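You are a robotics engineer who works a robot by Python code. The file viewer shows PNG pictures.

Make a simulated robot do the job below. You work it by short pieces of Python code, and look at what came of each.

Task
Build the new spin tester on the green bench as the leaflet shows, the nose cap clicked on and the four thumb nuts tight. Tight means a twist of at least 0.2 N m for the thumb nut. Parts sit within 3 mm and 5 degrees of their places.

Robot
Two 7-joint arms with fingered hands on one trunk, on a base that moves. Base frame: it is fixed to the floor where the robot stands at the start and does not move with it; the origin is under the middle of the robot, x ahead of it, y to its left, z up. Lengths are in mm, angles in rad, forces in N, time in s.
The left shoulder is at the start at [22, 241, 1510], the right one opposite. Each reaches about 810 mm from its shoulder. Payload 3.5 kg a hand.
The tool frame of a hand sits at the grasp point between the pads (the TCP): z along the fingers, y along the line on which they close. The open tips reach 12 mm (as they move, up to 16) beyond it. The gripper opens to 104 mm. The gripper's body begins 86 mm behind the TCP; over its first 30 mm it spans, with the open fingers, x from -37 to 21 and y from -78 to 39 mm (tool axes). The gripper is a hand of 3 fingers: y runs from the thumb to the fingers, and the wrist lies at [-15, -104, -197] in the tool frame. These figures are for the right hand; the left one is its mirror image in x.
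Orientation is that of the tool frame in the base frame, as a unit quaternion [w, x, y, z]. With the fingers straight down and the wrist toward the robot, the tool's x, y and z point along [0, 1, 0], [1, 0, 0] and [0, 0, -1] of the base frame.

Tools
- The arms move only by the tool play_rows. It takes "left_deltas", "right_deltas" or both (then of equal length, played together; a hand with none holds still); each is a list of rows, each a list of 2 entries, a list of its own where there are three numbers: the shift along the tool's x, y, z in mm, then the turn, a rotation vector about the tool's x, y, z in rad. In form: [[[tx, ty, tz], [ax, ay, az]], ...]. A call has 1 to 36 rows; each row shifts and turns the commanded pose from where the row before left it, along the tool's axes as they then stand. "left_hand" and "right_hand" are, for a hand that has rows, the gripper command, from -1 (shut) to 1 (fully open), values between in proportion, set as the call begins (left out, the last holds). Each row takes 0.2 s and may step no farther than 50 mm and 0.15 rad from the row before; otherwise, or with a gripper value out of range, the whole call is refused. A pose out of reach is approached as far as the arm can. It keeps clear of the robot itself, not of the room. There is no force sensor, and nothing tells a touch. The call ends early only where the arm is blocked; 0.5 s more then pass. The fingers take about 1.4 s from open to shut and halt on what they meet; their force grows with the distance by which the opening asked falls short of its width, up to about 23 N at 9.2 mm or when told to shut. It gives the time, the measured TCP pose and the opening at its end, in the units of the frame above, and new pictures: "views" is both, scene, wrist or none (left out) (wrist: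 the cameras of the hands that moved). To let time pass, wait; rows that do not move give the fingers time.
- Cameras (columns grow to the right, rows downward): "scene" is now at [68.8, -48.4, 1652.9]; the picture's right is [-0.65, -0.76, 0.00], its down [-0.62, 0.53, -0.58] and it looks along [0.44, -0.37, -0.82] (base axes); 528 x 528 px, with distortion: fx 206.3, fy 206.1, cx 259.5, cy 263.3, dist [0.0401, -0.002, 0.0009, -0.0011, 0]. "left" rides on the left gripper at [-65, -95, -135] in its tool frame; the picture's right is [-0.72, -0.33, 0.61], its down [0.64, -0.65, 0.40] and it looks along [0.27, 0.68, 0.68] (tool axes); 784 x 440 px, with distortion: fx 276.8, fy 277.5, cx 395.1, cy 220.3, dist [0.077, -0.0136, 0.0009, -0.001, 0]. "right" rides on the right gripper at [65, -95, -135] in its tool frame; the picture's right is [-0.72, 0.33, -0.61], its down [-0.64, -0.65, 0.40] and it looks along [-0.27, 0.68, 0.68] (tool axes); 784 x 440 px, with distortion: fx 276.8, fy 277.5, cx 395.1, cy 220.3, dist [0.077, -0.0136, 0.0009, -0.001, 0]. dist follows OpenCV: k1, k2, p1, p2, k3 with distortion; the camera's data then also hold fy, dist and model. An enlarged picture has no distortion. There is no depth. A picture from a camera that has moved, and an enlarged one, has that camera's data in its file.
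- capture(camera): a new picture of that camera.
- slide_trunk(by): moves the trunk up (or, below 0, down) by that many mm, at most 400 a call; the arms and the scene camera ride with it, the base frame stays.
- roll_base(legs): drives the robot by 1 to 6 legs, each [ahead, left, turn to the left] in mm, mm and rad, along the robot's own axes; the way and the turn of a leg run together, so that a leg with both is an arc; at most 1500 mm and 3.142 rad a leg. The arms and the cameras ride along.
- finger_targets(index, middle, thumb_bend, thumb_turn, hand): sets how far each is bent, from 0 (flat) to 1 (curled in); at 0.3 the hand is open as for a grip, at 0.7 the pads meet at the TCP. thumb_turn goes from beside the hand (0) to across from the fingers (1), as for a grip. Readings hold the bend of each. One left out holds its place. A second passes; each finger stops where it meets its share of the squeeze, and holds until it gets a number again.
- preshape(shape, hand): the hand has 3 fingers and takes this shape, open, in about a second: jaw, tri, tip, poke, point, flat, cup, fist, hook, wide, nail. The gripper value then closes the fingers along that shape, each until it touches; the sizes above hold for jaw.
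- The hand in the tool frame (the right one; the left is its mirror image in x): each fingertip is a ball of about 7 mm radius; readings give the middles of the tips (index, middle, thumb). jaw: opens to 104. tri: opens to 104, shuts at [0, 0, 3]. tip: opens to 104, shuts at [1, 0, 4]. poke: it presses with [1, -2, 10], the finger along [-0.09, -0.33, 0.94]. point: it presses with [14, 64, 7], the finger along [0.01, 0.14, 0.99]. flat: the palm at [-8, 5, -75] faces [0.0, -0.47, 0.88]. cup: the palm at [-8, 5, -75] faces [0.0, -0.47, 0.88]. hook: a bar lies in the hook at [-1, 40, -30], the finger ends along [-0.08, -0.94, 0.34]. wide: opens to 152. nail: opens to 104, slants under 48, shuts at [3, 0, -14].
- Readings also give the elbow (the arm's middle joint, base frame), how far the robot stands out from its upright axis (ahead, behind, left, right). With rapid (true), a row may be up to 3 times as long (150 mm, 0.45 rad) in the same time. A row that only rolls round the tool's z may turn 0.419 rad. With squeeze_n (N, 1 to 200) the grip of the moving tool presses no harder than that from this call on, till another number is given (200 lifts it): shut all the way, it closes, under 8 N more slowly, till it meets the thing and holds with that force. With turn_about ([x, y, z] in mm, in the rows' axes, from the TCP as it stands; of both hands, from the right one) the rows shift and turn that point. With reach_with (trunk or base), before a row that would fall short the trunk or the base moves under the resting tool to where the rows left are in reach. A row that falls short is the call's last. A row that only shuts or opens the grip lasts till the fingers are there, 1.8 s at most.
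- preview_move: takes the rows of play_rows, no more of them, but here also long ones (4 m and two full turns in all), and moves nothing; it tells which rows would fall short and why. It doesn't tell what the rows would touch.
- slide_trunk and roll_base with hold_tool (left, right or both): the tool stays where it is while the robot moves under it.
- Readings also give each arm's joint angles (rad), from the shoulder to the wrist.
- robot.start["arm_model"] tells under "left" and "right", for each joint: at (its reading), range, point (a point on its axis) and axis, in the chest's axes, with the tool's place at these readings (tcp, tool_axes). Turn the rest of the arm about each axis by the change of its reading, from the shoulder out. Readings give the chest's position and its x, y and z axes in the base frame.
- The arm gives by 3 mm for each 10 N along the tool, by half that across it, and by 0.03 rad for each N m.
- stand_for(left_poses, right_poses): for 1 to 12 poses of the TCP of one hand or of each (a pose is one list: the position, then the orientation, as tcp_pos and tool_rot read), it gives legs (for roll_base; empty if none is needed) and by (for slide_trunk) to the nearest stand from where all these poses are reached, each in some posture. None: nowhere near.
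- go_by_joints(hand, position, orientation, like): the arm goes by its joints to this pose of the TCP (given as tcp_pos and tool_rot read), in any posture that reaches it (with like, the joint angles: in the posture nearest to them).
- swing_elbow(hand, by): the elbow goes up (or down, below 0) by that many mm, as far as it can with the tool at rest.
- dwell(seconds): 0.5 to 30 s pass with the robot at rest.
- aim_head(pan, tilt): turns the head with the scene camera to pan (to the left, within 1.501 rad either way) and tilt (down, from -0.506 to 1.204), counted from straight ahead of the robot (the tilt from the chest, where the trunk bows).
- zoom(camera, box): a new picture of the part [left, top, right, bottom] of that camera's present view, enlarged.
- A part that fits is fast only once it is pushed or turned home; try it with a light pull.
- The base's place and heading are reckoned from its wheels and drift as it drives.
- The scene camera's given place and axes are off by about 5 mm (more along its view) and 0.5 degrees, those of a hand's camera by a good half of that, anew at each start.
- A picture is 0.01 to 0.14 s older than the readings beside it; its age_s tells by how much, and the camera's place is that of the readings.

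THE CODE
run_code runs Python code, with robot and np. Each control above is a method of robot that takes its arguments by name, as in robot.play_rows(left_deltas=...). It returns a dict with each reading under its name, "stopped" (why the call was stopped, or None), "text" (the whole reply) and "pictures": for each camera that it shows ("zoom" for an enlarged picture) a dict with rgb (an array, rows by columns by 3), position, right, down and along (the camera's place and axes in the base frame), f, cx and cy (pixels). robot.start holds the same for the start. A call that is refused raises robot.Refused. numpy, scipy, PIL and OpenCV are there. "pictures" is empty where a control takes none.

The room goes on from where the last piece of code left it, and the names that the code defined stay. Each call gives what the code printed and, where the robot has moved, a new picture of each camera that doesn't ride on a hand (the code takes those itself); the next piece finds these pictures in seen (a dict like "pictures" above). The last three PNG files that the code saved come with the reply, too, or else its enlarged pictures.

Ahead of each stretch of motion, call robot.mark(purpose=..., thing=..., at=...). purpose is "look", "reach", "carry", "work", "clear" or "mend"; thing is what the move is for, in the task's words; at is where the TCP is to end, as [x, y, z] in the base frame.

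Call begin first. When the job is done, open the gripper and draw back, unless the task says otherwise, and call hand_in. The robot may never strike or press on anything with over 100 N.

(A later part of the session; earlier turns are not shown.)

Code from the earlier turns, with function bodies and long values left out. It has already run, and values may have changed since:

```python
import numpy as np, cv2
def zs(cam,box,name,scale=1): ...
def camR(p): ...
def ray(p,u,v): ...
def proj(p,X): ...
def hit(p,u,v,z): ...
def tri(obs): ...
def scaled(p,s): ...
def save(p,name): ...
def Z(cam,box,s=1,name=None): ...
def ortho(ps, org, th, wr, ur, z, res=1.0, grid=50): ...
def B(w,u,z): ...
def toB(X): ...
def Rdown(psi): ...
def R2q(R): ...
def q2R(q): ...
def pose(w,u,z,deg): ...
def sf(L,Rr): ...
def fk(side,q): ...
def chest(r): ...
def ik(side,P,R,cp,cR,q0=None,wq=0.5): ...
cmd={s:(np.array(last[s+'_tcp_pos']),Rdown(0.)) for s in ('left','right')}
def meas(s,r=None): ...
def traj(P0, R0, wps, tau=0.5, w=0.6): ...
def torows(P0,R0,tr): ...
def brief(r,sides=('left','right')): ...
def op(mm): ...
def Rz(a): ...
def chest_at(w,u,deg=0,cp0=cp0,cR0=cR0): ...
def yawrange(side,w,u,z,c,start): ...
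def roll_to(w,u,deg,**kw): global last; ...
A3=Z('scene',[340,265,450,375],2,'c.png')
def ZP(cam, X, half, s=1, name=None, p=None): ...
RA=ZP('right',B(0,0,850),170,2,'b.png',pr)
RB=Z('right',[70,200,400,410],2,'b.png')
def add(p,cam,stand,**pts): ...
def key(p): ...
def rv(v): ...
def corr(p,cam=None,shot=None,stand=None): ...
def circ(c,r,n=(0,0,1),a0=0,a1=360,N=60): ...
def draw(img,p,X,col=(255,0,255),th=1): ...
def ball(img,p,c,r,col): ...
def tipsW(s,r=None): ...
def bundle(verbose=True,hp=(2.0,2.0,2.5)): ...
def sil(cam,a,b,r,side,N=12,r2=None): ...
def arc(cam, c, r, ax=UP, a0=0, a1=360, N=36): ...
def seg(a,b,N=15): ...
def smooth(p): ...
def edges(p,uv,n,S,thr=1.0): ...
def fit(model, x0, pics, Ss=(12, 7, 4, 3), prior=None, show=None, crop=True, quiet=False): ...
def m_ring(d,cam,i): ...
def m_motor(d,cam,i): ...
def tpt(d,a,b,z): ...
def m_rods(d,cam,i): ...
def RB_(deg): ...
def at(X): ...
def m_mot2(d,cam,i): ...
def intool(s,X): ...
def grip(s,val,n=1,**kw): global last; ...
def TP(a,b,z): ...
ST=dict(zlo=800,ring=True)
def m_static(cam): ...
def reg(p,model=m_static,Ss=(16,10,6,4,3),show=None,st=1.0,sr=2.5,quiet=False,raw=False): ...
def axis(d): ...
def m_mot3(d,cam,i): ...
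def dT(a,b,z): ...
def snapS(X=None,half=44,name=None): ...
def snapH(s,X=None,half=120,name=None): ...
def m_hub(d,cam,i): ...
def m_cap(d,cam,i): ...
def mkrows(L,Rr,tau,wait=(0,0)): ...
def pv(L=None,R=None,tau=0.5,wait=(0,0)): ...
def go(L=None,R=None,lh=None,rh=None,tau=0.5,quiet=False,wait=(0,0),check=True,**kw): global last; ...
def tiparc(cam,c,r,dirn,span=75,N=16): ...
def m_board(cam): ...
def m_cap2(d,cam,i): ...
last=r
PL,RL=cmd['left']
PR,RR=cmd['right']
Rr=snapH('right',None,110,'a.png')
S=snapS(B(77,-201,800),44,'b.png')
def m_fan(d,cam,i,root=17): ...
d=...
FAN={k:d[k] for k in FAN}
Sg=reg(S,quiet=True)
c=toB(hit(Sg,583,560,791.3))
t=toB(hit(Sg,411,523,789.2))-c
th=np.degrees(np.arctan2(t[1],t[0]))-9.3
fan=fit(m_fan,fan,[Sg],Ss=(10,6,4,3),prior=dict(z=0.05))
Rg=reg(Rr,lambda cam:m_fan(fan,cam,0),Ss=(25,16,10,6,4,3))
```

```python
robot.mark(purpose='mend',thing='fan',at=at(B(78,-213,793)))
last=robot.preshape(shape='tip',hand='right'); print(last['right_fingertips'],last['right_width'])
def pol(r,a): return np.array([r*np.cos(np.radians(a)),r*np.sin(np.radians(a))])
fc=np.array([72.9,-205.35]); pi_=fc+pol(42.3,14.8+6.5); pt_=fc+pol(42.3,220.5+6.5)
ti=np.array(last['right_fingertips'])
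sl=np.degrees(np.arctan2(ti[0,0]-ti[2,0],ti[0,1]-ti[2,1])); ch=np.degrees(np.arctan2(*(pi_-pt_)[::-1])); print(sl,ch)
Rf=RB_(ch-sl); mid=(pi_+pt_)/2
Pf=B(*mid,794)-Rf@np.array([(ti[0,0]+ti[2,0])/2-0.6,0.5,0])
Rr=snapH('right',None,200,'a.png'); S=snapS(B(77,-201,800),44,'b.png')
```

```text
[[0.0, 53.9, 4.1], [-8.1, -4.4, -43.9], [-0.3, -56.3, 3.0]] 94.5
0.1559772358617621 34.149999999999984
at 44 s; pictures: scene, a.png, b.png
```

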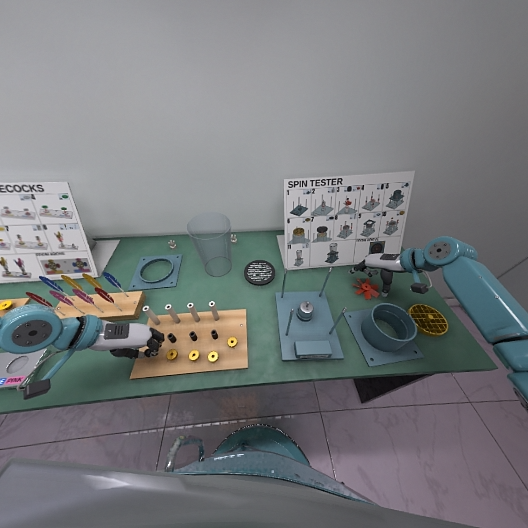

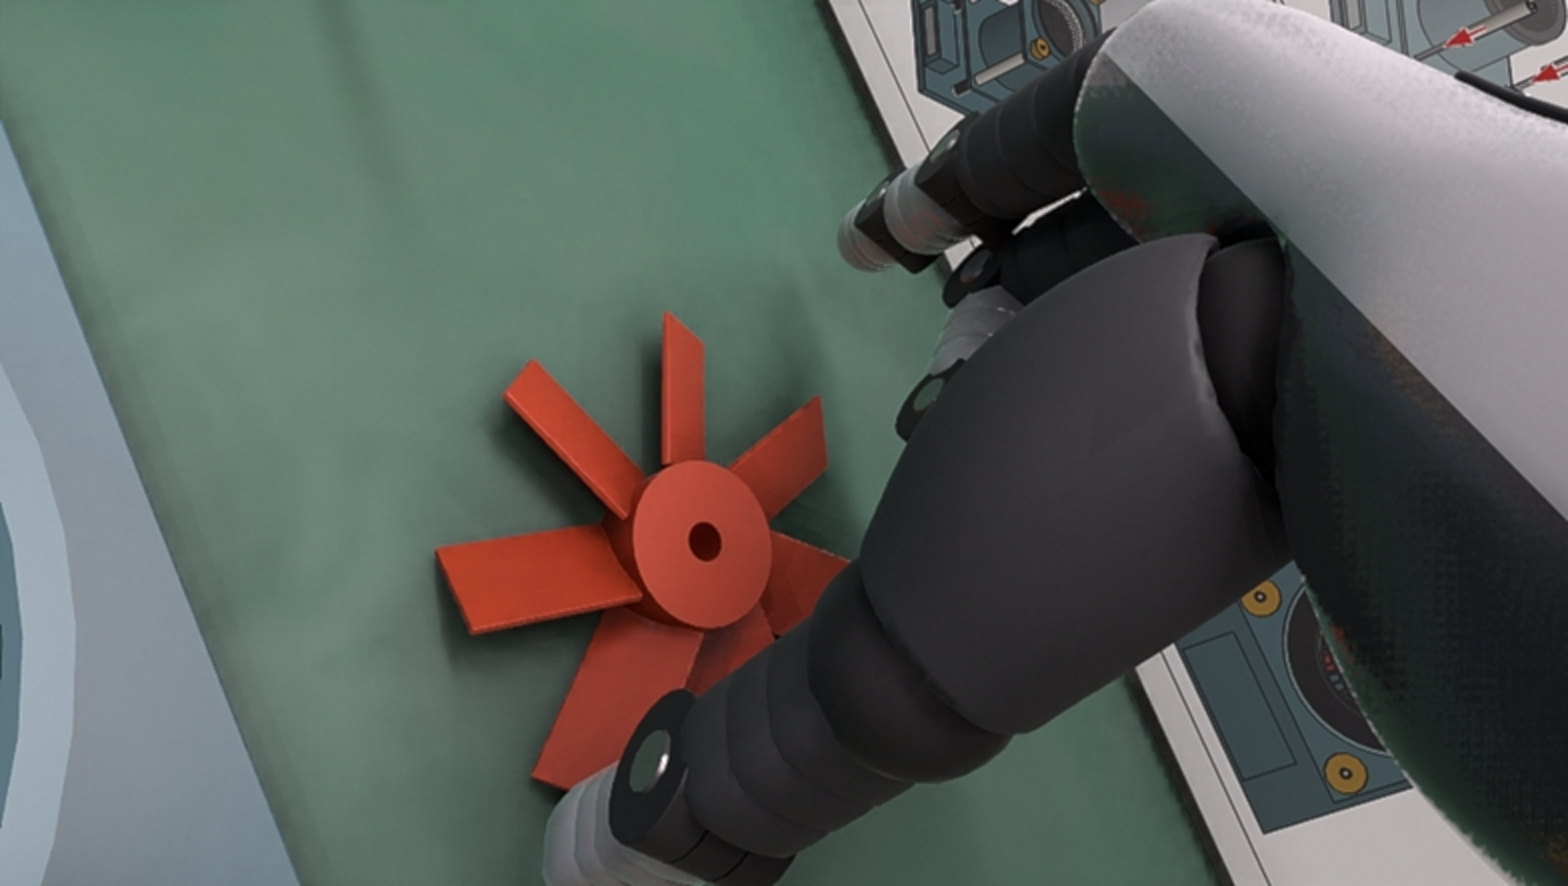

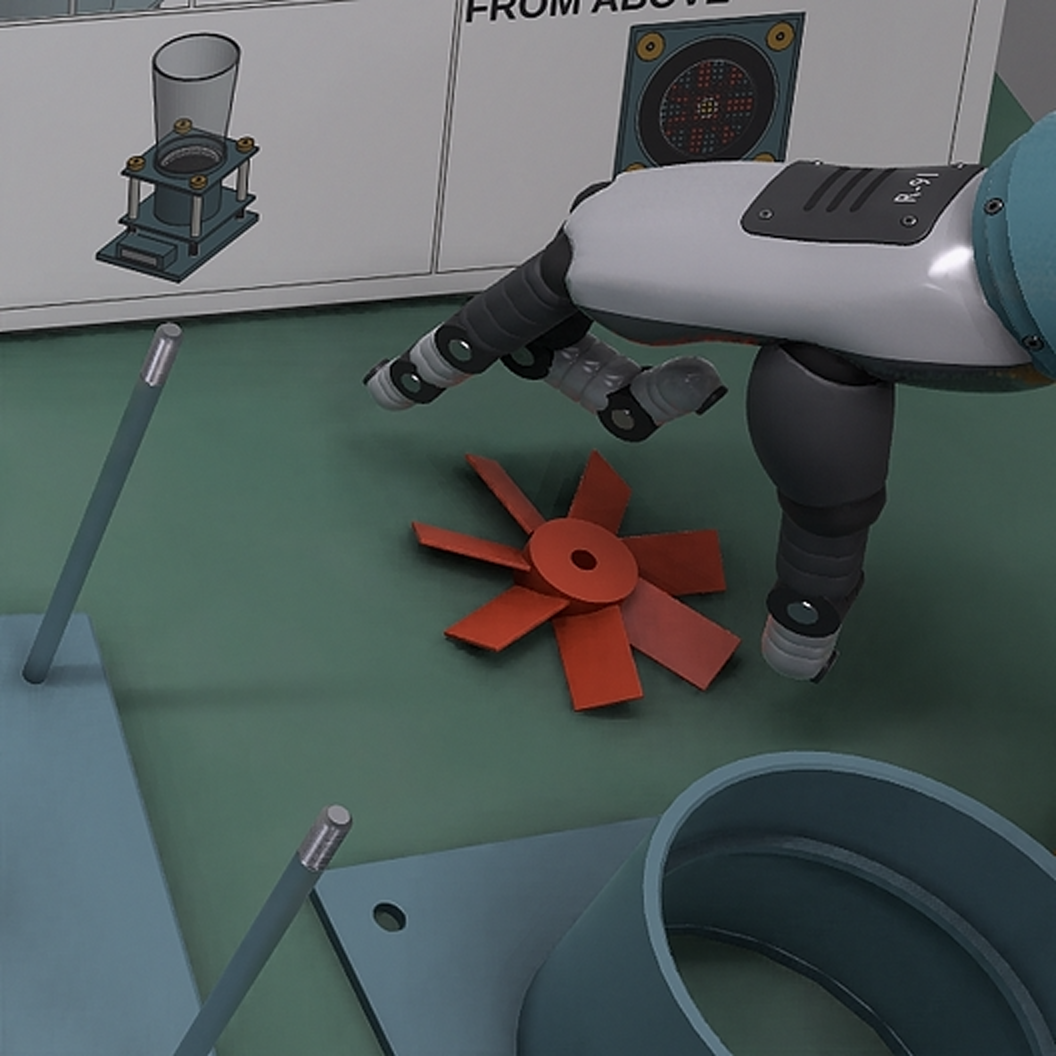

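```python
Pf=B(*mid,792.5)-Rf@np.array([-0.8,0.0,0])
go(None,[(Pf+[0,0,12],Rf,30),(Pf,Rf,25)],rh=op(94),tau=0.3)
print(last['right_fingertips'])
Rr=snapH('right',None,230,'a.png'); S=snapS(B(77,-201,800),44,'b.png')
Sg=reg(S,quiet=True); fan=fit(m_fan,fan,[Sg],Ss=(10,6,4,3),prior=dict(z=0.05))
Rg=reg(Rr,lambda cam:m_fan(fan,cam,0),Ss=(16,10,6,4,3))
P,R=meas('right')
tp=[]
for nm,t,dn in zip(('index','thumb'),last['right_fingertips'][::2],([0,-.5,.83],[0,.4,.9])):
    d=fit(lambda d,cam,i:[tiparc(cam,P+R@np.array([d['x'],d['y'],d['z']]),d['r'],R@np.array(dn),70)],dict(x=t[0],y=t[1],z=t[2]+2,r=7.0 if nm!='thumb' else 8),[Sg,Rg],Ss=(14,8,4,3),prior=dict(r=0.1),show='c.png')
    X=toB(P+R@np.array([d['x'],d['y'],d['z']])); dd=X[:2]-[fan['w'],fan['u']]; print(nm,X,'r',np.hypot(*dd),'ang',np.degrees(np.arctan2(dd[1],dd[0])))
```

```text
7 rows: ['every row is in reach']
right P [ 499.5 -916.7  793.9] B [  77.2 -213.7  793.9] err [-0.9 -1.   1.4] rot mrad [2.4 3.2 0.3] w 95.4 q [0.76, 0.55, -0.43, 1.08, 1.13, -1.09, -0.81]
t 48.3 stopped None [] chest [148.0, -406.1, 1211.7]
[[0.8, 53.7, 4.7], [-9.6, -4.3, -46.9], [-0.2, -55.0, 3.6]]
{'w': (72.89, 0.05), 'u': (-205.33, 0.05), 'z': (791.3, 0.05), 'th': (14.76, 0.07)} inl 167 / 177
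{'x': (0.56, 0.22), 'y': (0.69, 0.31), 'z': (0.3, 0.28), 'a': (1.43, 1.71), 'b': (0.08, 1.62), 'c': (-2.88, 0.98)} inl 139 / 177
{'x': (1.25, 0.14), 'y': (54.58, 0.17), 'z': (6.21, 0.22), 'r': (6.96, 0.09)} inl 28 / 32
index [ 121.7 -182.1  787.6] r 54.03861405288503 ang 25.474287173629154
{'x': (1.54, 0.16), 'y': (-54.17, 0.1), 'z': (5.2, 0.23), 'r': (7.98, 0.08)} inl 24 / 32
thumb [  31.4 -242.7  788.8] r 55.841965178358585 ang -138.0262991540604
at 48 s; pictures: scene, a.png, b.png, c.png
```

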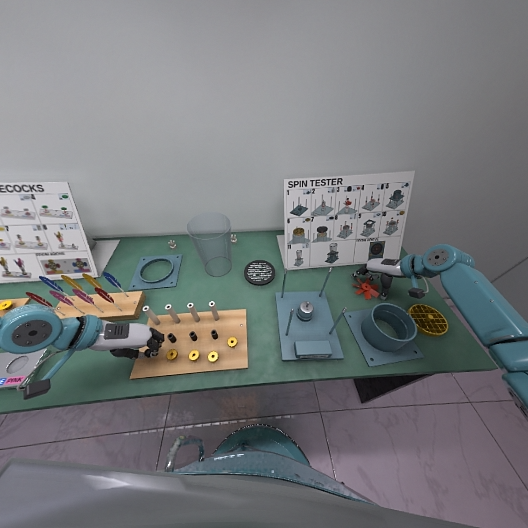

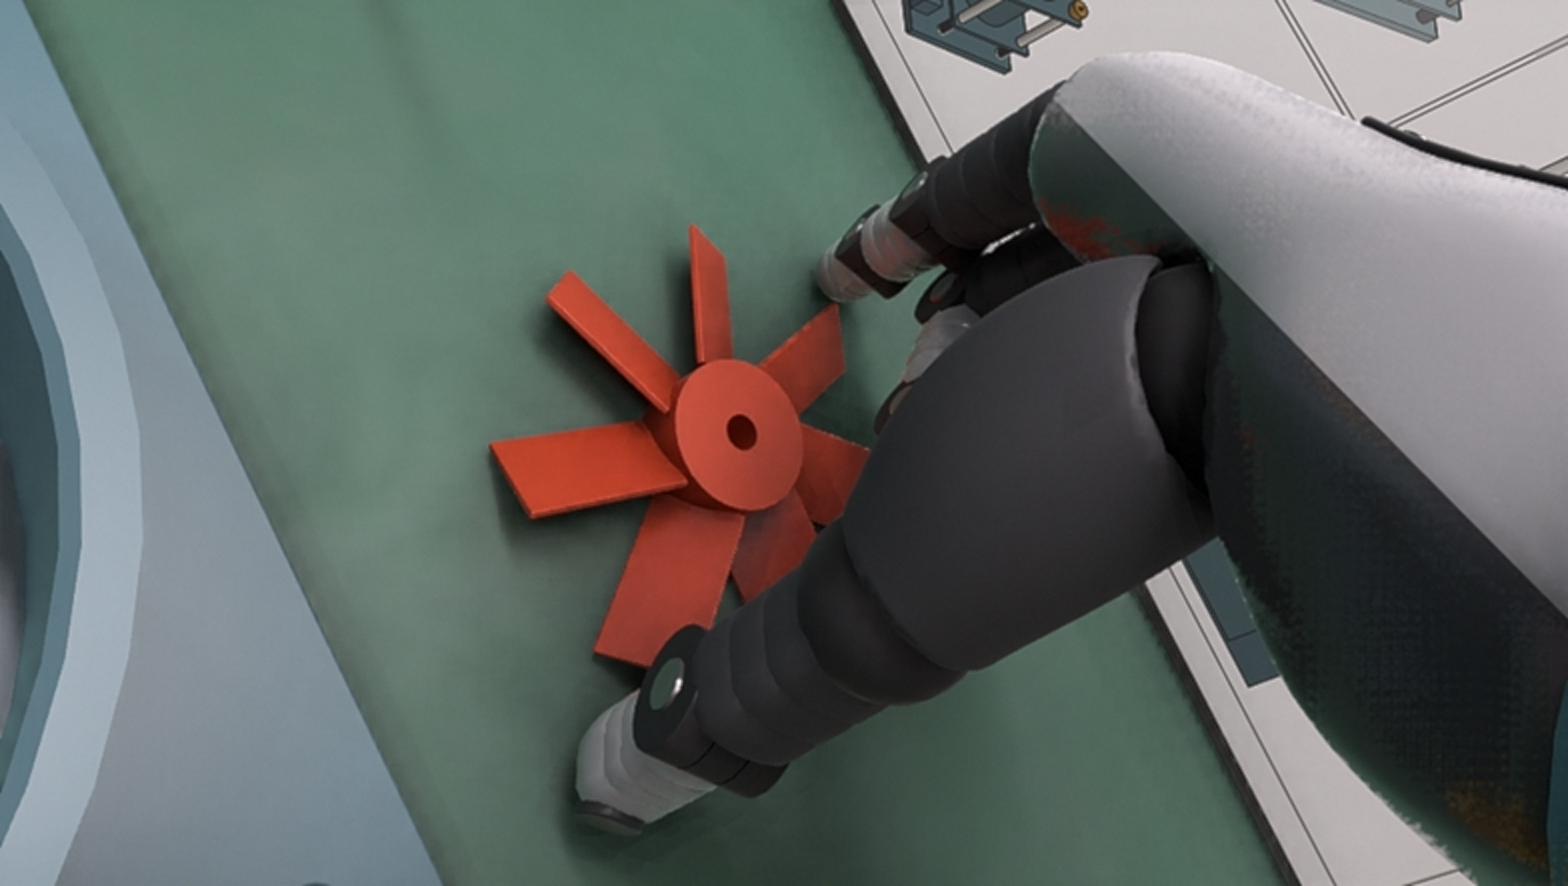

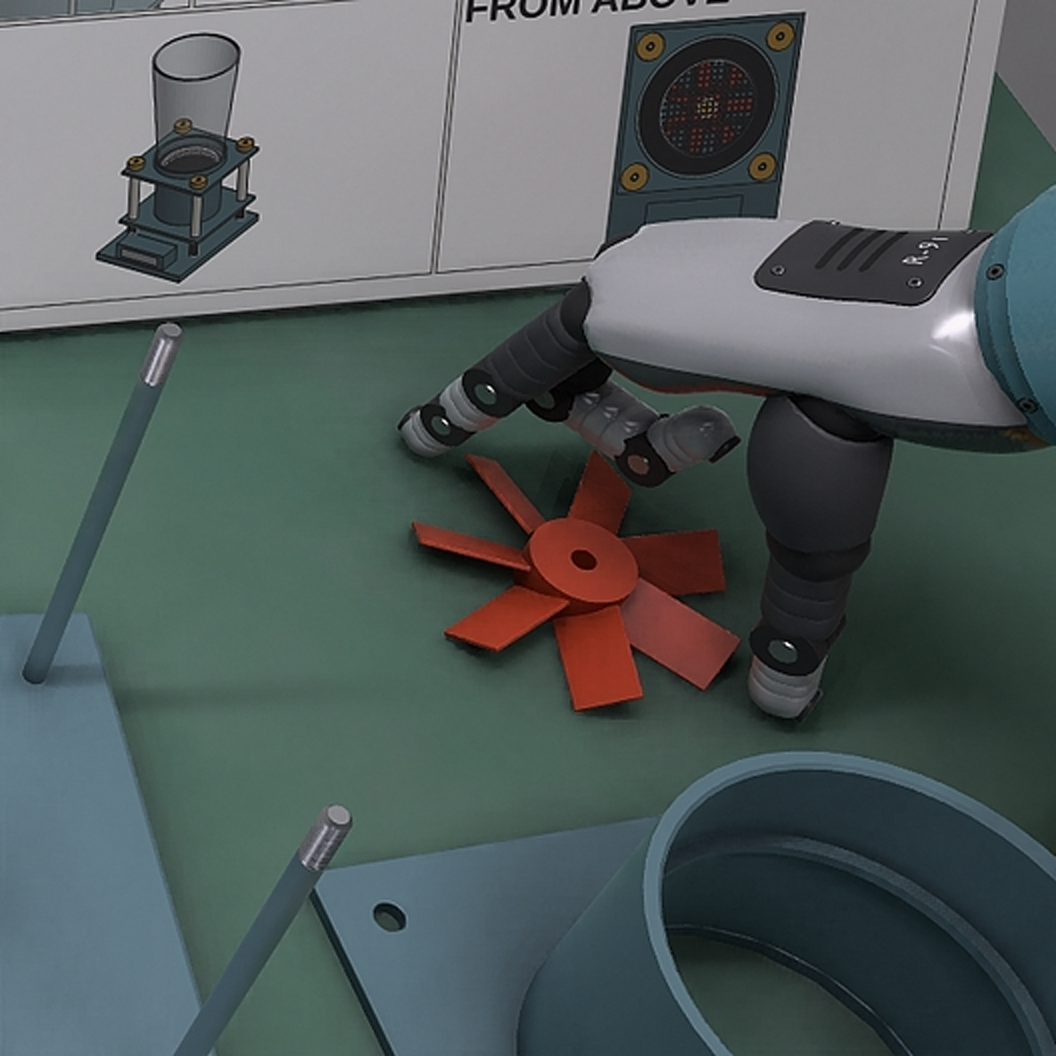

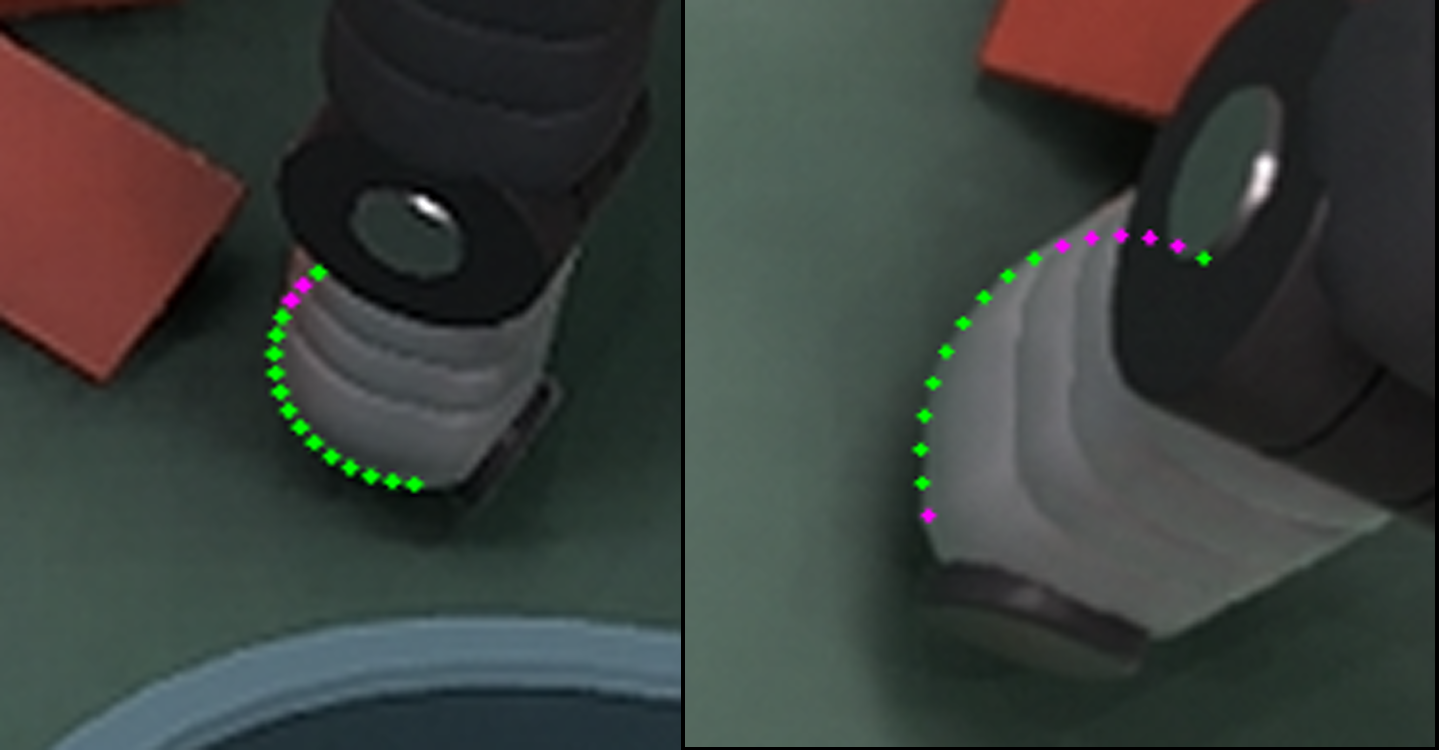

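```python
P,R=cmd['right']
go(None,[(P+R@np.array([-2.4,-0.5,0.8]),R,15)],tau=0.2,check=False)
grip('right',-1,n=4,squeeze_n=8)
Rr=snapH('right',None,230,'a.png'); S=snapS(B(77,-201,800),44,'b.png')
```

```text
right P [ 500.2 -918.5  793.2] B [  78.3 -215.2  793.2] err [-0.4 -0.3  1.5] rot mrad [1.2 1.6 0.3] w 95.4 q [0.76, 0.54, -0.43, 1.06, 1.13, -1.09, -0.82]
t 49.0 stopped None [] chest [148.0, -406.1, 1211.7]
right width 68.7 tips [[0.8, 42.8, 3.3], [-9.6, -4.3, -46.9], [0.1, -36.3, 2.5]] bend [0.42, 0.93, 0.45, 1.0] t 51.2 None
at 51 s; pictures: scene, a.png, b.png
```

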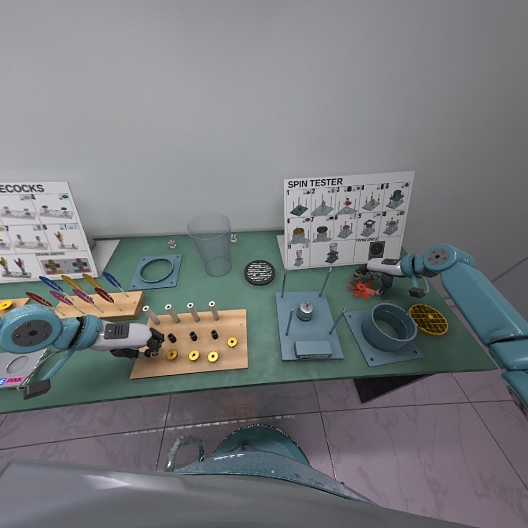

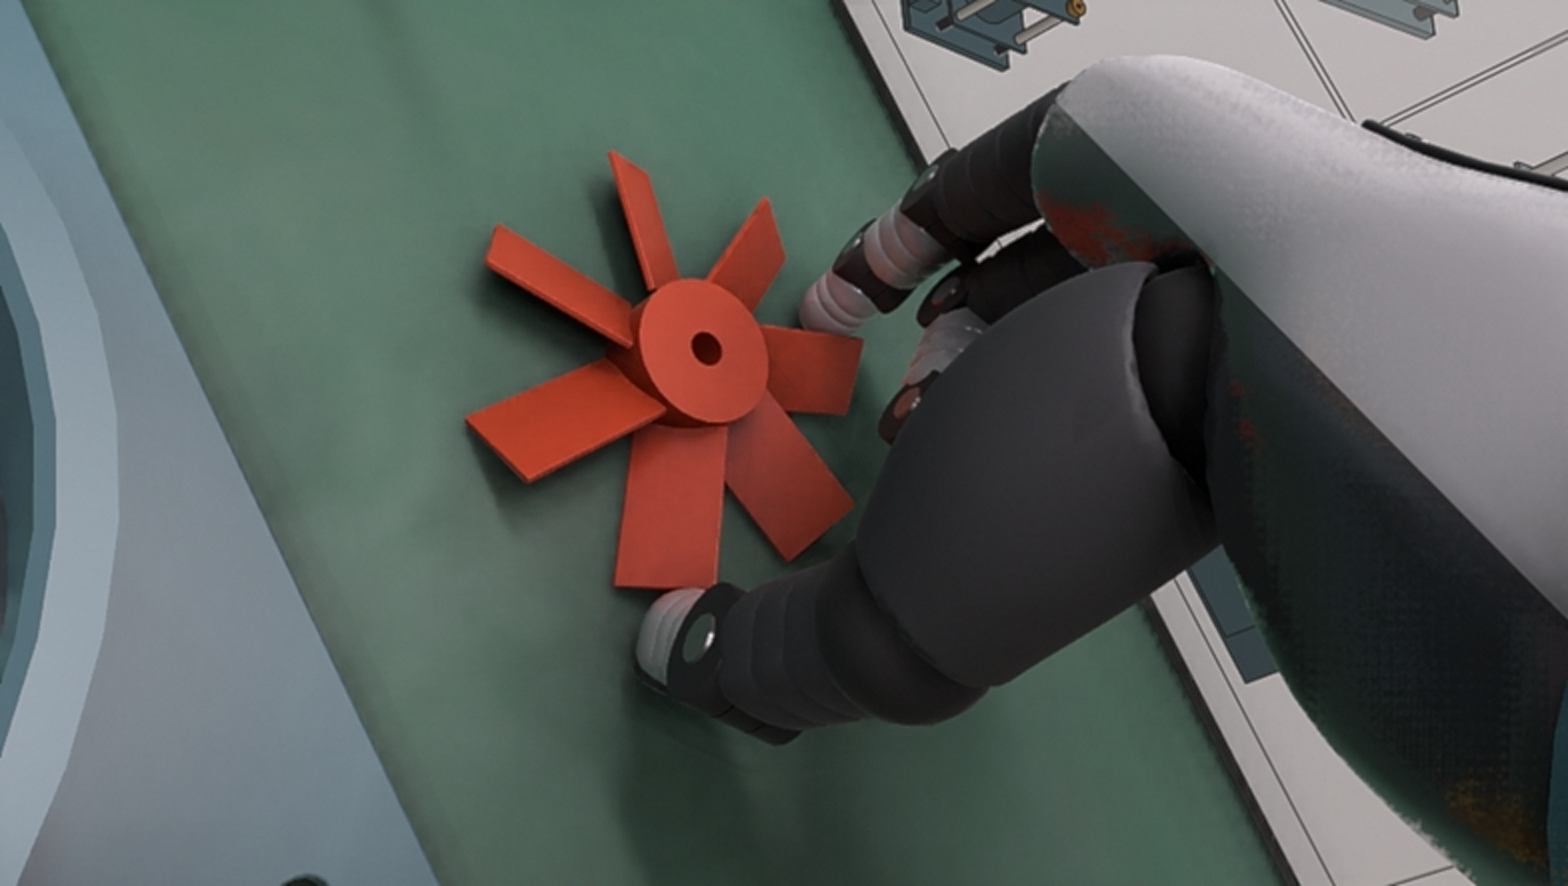

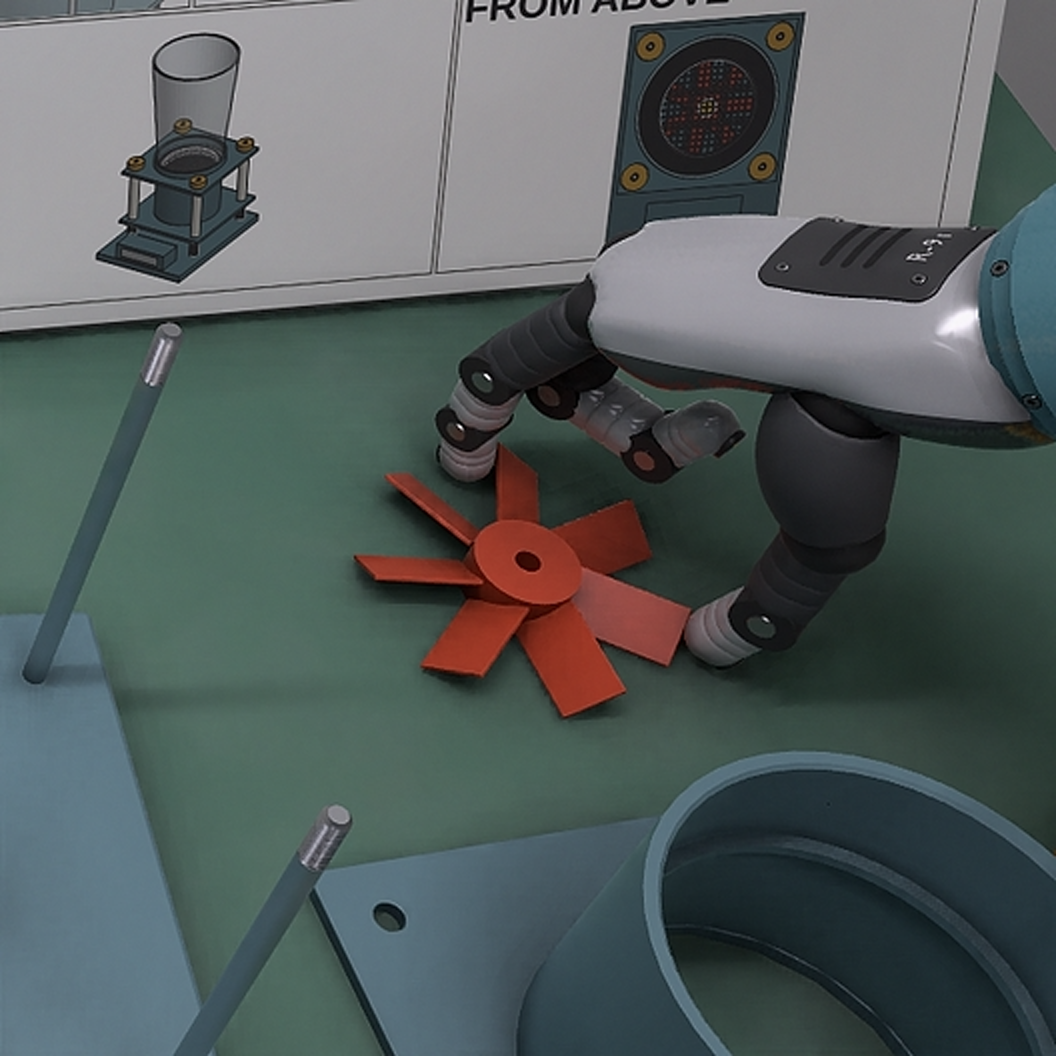

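```python
P,R=cmd['right']
go(None,[(P+[0,0,10],R,18)],tau=0.3,check=False,wait=(0,1))
print(last['right_fingertips'])
Rr=snapH('right',None,230,'a.png'); S=snapS(B(77,-201,800),44,'b.png')
```

```text
right P [ 499.6 -919.7  803.1] B [  78.1 -216.5  803.1] err [-1.  -1.5  1.4] rot mrad [1.2 1.6 0.3] w 27.8 q [0.77, 0.56, -0.43, 1.1, 1.13, -1.11, -0.8]
t 53.0 stopped None [] chest [148.0, -406.1, 1211.7]
[[1.0, 22.1, 4.8], [-9.3, -3.7, -47.3], [-0.2, -21.9, 3.2]]
at 54 s; pictures: scene, a.png, b.png
```

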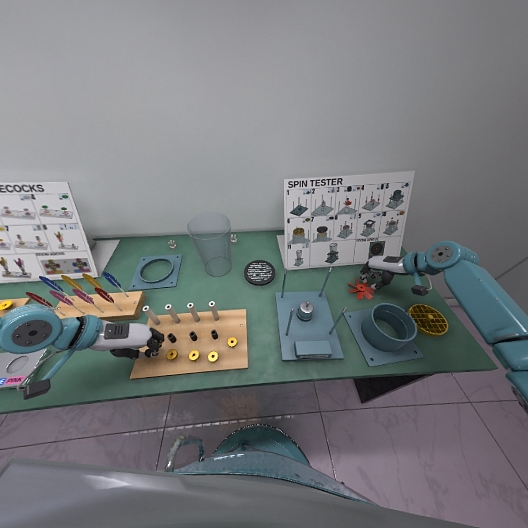

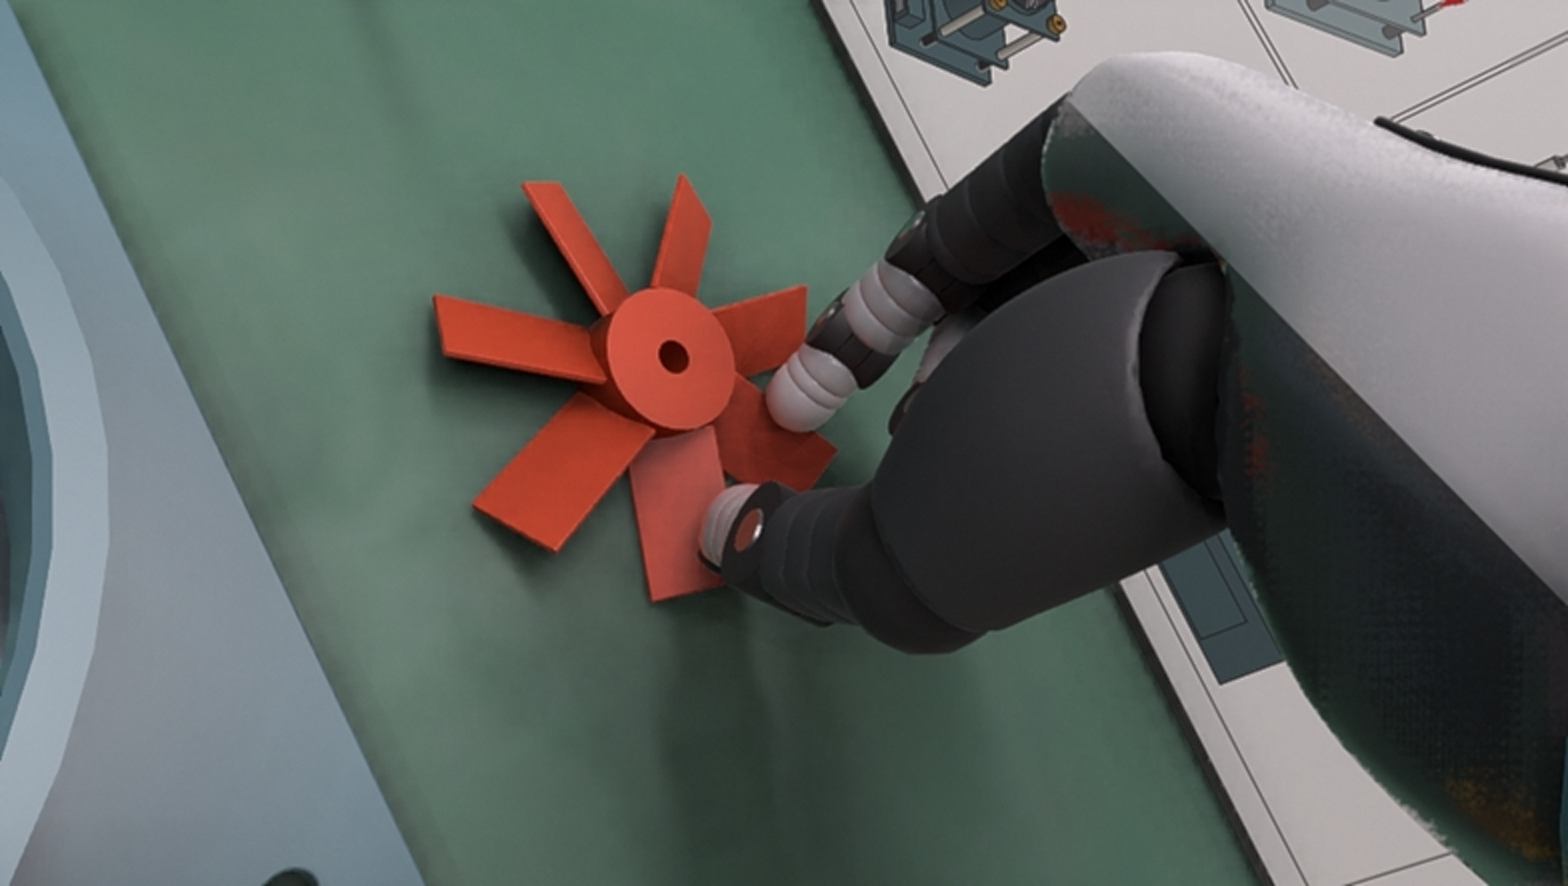

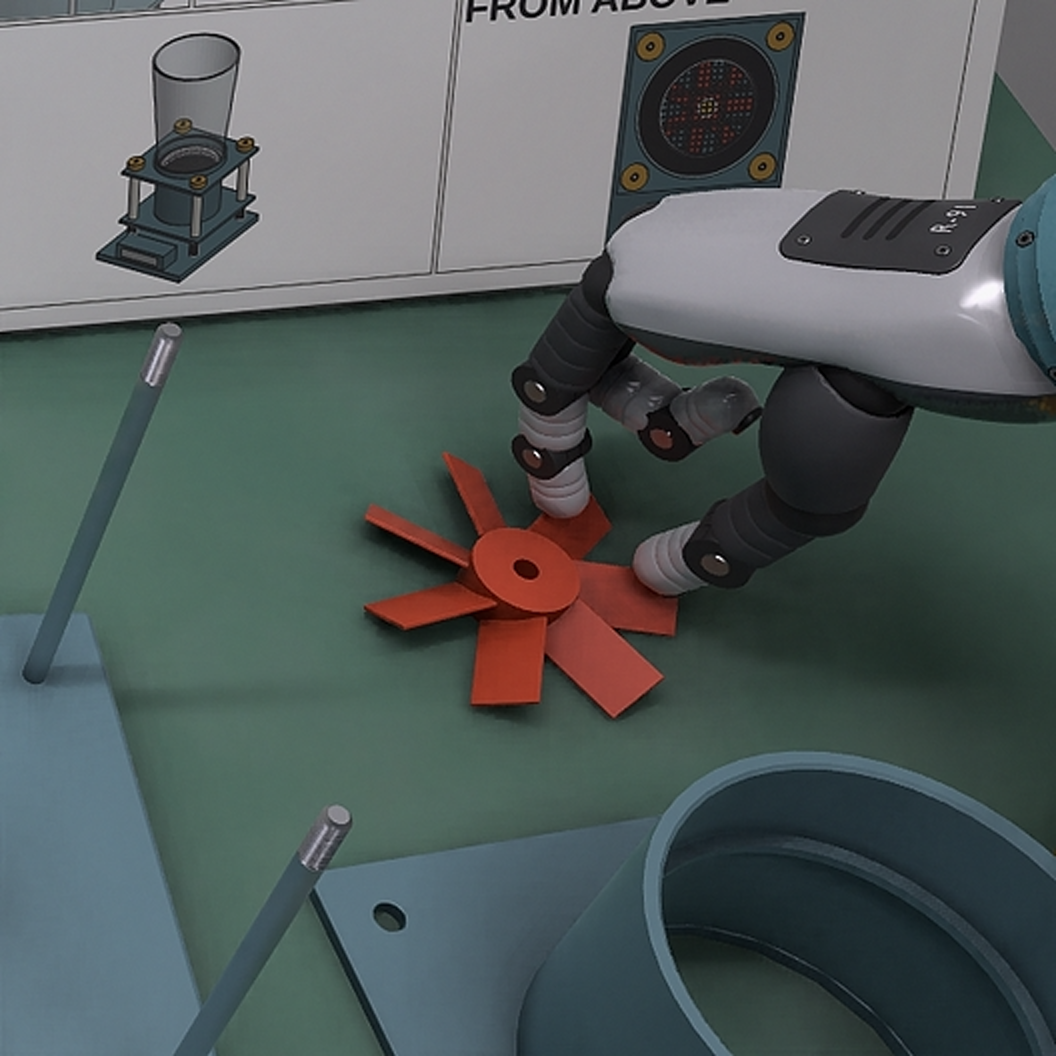

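```python
def fan_init(Sg,hubuv,z=791.3):
    c=toB(hit(Sg,*hubuv,z)); im=Sg['rgb'].astype(int); red=(im[...,0]-im[...,1]>45)
    best=[]
    for th in np.arange(0,51.4,1.):
        X=[B(c[0]+r*np.cos(a)-l*np.sin(a),c[1]+r*np.sin(a)+l*np.cos(a),z-6.3+l*0.61) for k in range(7) for a in [np.radians(th+k*360/7)] for r in (30,38) for l in (-6,-3,0,3,6)]
        uv=np.round(proj(Sg,X)).astype(int); best.append(red[uv[:,1],uv[:,0]].mean())
    return dict(w=c[0],u=c[1],z=z,th=float(np.argmax(best)))
Sg=reg(S,quiet=True); fan=fit(m_fan,fan_init(Sg,(526,569)),[Sg],Ss=(10,6,4,3),prior=dict(z=0.05),show='a.png')
def clear_h(x,y,r,th):
    # lowest centre height (rel. hub top) of a ball at (x,y) clear of all blades; angles from +y toward +x
    hs=np.arange(-6,8,0.05); ok=np.ones(len(hs),bool)
    for k in range(7):
        a=np.radians(th+k*360/7); rad=x*np.sin(a)+y*np.cos(a); lat=x*np.cos(a)-y*np.sin(a)
        dr=max(0,11-rad,rad-42); A=np.array([6.8,-2.4]);Bq=np.array([-6.8,-11.0])
        p=np.stack([np.full(len(hs),lat),hs],1); t=np.clip(((p-A)@(Bq-A))/((Bq-A)@(Bq-A)),0,1)
        ok&=np.hypot(np.linalg.norm(p-A-t[:,None]*(Bq-A),axis=1),dr)>r+0.6
    return hs[np.where(~ok)[0].max()+1] if (~ok).any() else -6
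res=[]
for cx in np.arange(-5,1.1,0.5):
    for th in np.arange(-25,26,1.):
        h=[clear_h(5.7-cx,np.sqrt(20.5**2-(5.7-cx)**2),7,th),clear_h(-10.9-cx,np.sqrt(20.5**2-(10.9+cx)**2),7,th),clear_h(-cx,-np.sqrt(21.5**2-cx**2),8,th)]
        res.append((round(max(h[0],h[1],h[2]-1.2),2),cx,th,np.round(h,1).tolist()))
for r_ in sorted(res)[:10]: print(r_)
```

```text
{'w': (71.06, 0.05), 'u': (-188.4, 0.05), 'z': (791.29, 0.05), 'th': (50.39, 0.07)} inl 160 / 177
(np.float64(1.0), np.float64(-1.5), np.float64(-21.0), [1.0, 0.9, 1.4])
(np.float64(1.05), np.float64(-1.0), np.float64(-23.0), [0.7, 1.0, 2.2])
(np.float64(1.1), np.float64(-1.5), np.float64(-22.0), [0.4, 1.1, 1.7])
(np.float64(1.25), np.float64(-2.0), np.float64(-21.0), [0.4, 1.2, 2.0])
(np.float64(1.25), np.float64(-2.0), np.float64(-20.0), [0.7, 1.0, 2.4])
(np.float64(1.25), np.float64(-1.0), np.float64(-24.0), [0.4, 1.2, 2.4])
(np.float64(1.25), np.float64(-1.0), np.float64(-22.0), [1.2, 0.7, 2.0])
(np.float64(1.35), np.float64(-1.5), np.float64(-23.0), [0.5, 1.3, 1.9])
(np.float64(1.45), np.float64(-2.0), np.float64(-22.0), [0.6, 1.4, 1.4])
(np.float64(1.5), np.float64(-1.5), np.float64(-20.0), [1.5, 0.6, 1.8])
at 54 s; pictures: a.png
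```

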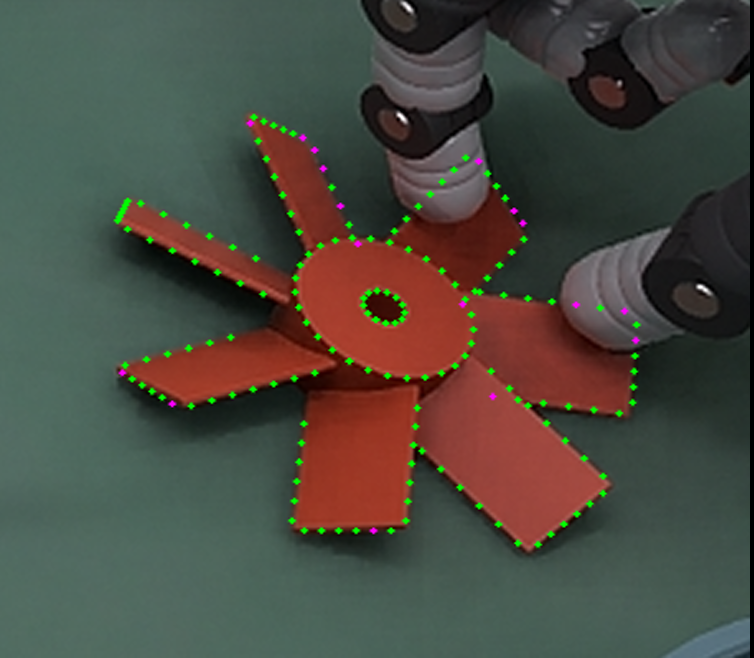

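```python
print('first try',[clear_h(10.1,23.2,7,-13),clear_h(-7.6,21.2,7,-13),clear_h(3.2,-22.6,8,-13)],[[clear_h(8,25,7,t),clear_h(-8.5,24.5,7,t),clear_h(2.7,-26,8,t)] for t in (-17,-11)])
psi=50.39-51.43+21.5
Rf=RB_(psi); Pf=B(71.06,-188.4,808)-Rf@np.array([-1.5,-0.3,0])+np.array([0.8,0.6,0])
robot.mark(purpose='mend',thing='fan',at=at(Pf-[0,0,11]))
P,R=cmd['right']
go(None,[(P+[0,0,10],R,40),(Pf+[0,0,6],Rf,50),(Pf,Rf,30)],tau=0.3)
last=robot.preshape(shape='jaw',hand='right')
grip('right',op(29),squeeze_n=20)
Rr=snapH('right',None,130,'a.png'); S=snapS(B(77,-201,800),44,'b.png')
```

```text
first try [np.float64(-1.800000000000015), np.float64(0.6499999999999764), np.float64(4.749999999999961)] [[np.float64(-2.4500000000000126), np.float64(1.6999999999999726), np.float64(-0.7000000000000188)], [np.float64(2.49999999999997), np.float64(-2.1316282072803006e-14), np.float64(3.1499999999999666)]]
7 rows: ['every row is in reach']
right P [ 501.6 -888.1  810. ] B [  71.2 -185.6  810. ] err [-0.1  0.5  2. ] rot mrad [ 1.4  1.5 -0.9] w 0.1 q [0.65, 0.56, -0.43, 1.37, 0.88, -1.07, -0.33]
t 55.5 stopped None [] chest [148.0, -406.1, 1211.7]
right width 28.9 tips [[6.2, 21.2, 4.0], [-11.1, 21.3, 4.4], [-0.6, -23.4, 3.0]] bend [0.59, 0.59, 0.59, 1.0] t 58.5 None
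at 59 s; pictures: scene, a.png, b.png
```

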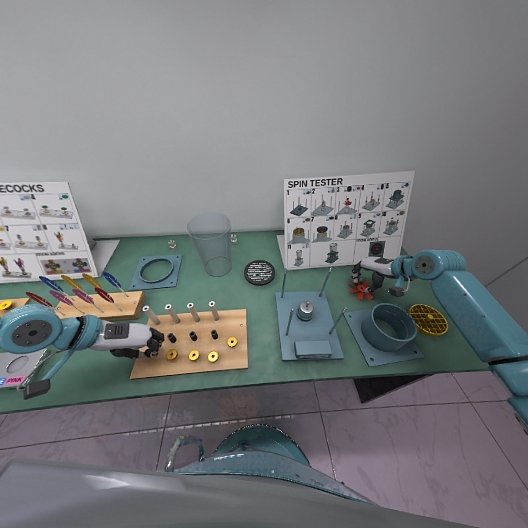

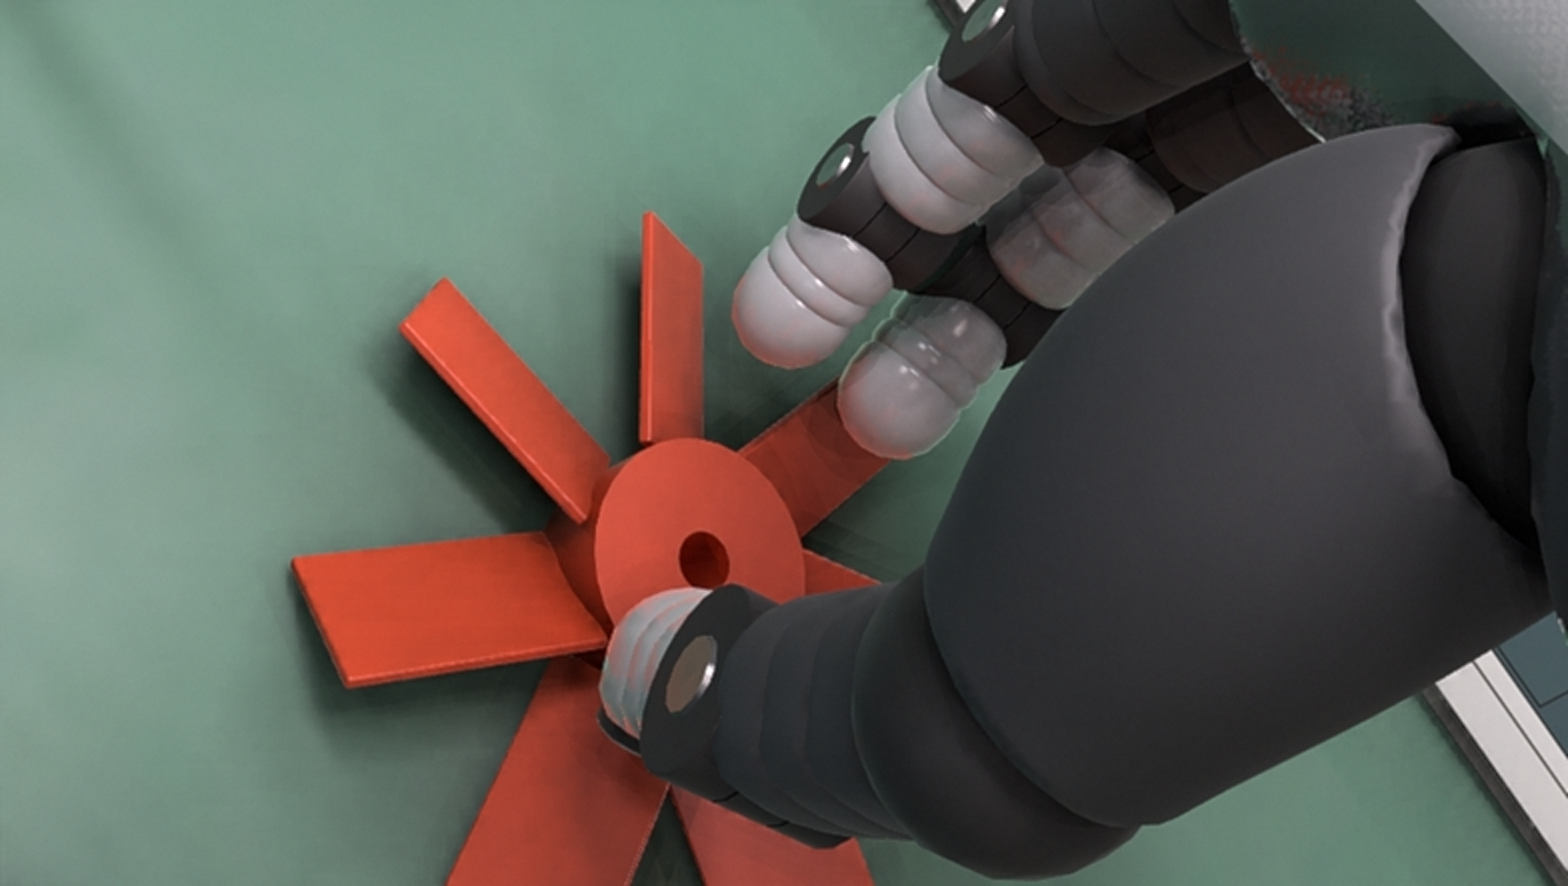

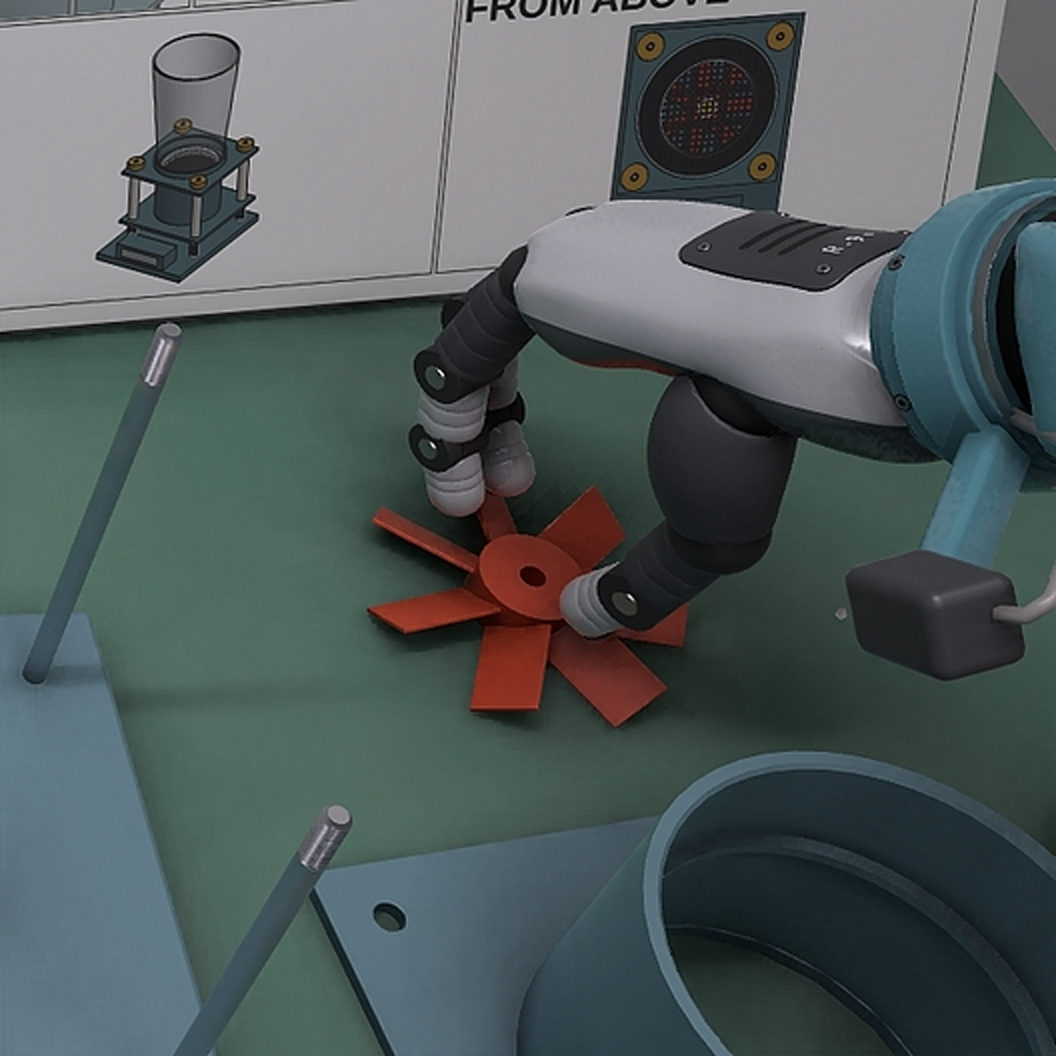

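```python
def tipfit(s,pics,show=None,idx=(0,1,2),Ss=(14,8,4,3)):
    P,R=meas(s); ti=np.array(last[s+'_fingertips']); dn=np.array([[0,-.55,.83],[0,-.55,.83],[0,.6,.8]]); rr=[7,7,8]
    def m(d,cam,i): return [tiparc(cam,P+R@(ti[k]+[d['x'],d['y'],d['z']]+np.array([d.get('x%d'%k),d.get('y%d'%k),d.get('z%d'%k)])),rr[k],R@dn[k],65) for k in idx]
    x0=dict(x=0,y=0,z=2); x0.update({a+str(k):0 for k in idx for a in 'xyz'})
    d=fit(m,x0,pics,Ss=Ss,prior={a+str(k):0.5 for k in idx for a in 'xyz'},show=show,quiet=True)
    print('tip offset',[round(d[a],1) for a in 'xyz'])
    return np.array([P+R@(ti[k]+[d['x'],d['y'],d['z']]+np.array([d['x%d'%k],d['y%d'%k],d['z%d'%k]])) for k in idx])
Sg=reg(S,quiet=True); fan=fit(m_fan,fan_init(Sg,(533,576)),[Sg],Ss=(10,6,4,3),prior=dict(z=0.05))
Rg=reg(Rr,lambda cam:m_fan(fan,cam,0),Ss=(20,14,10,6,4,3),show='a.png')
tw=tipfit('right',[Sg,Rg],'b.png'); P,R=meas('right'); c=B(fan['w'],fan['u'],fan['z'])
print((tw-c)@R, 'rel blade angle',(fan['th']-psi+25.7)%51.43-25.7)
```

```text
{'w': (68.64, 0.05), 'u': (-189.39, 0.05), 'z': (791.3, 0.05), 'th': (47.91, 0.07)} inl 151 / 177
{'x': (0.28, 0.22), 'y': (1.59, 0.26), 'z': (0.86, 0.27), 'a': (2.31, 1.41), 'b': (-0.51, 1.38), 'c': (-1.82, 0.68)} inl 113 / 177
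tip offset [np.float64(0.4), np.float64(0.7), np.float64(2.4)]
[[  8.7  25.8 -12.3]
 [ -8.3  25.4 -12.2]
 [  2.9 -18.7 -13.3]] rel blade angle -23.98376688553437
at 59 s; pictures: a.png, b.png
```

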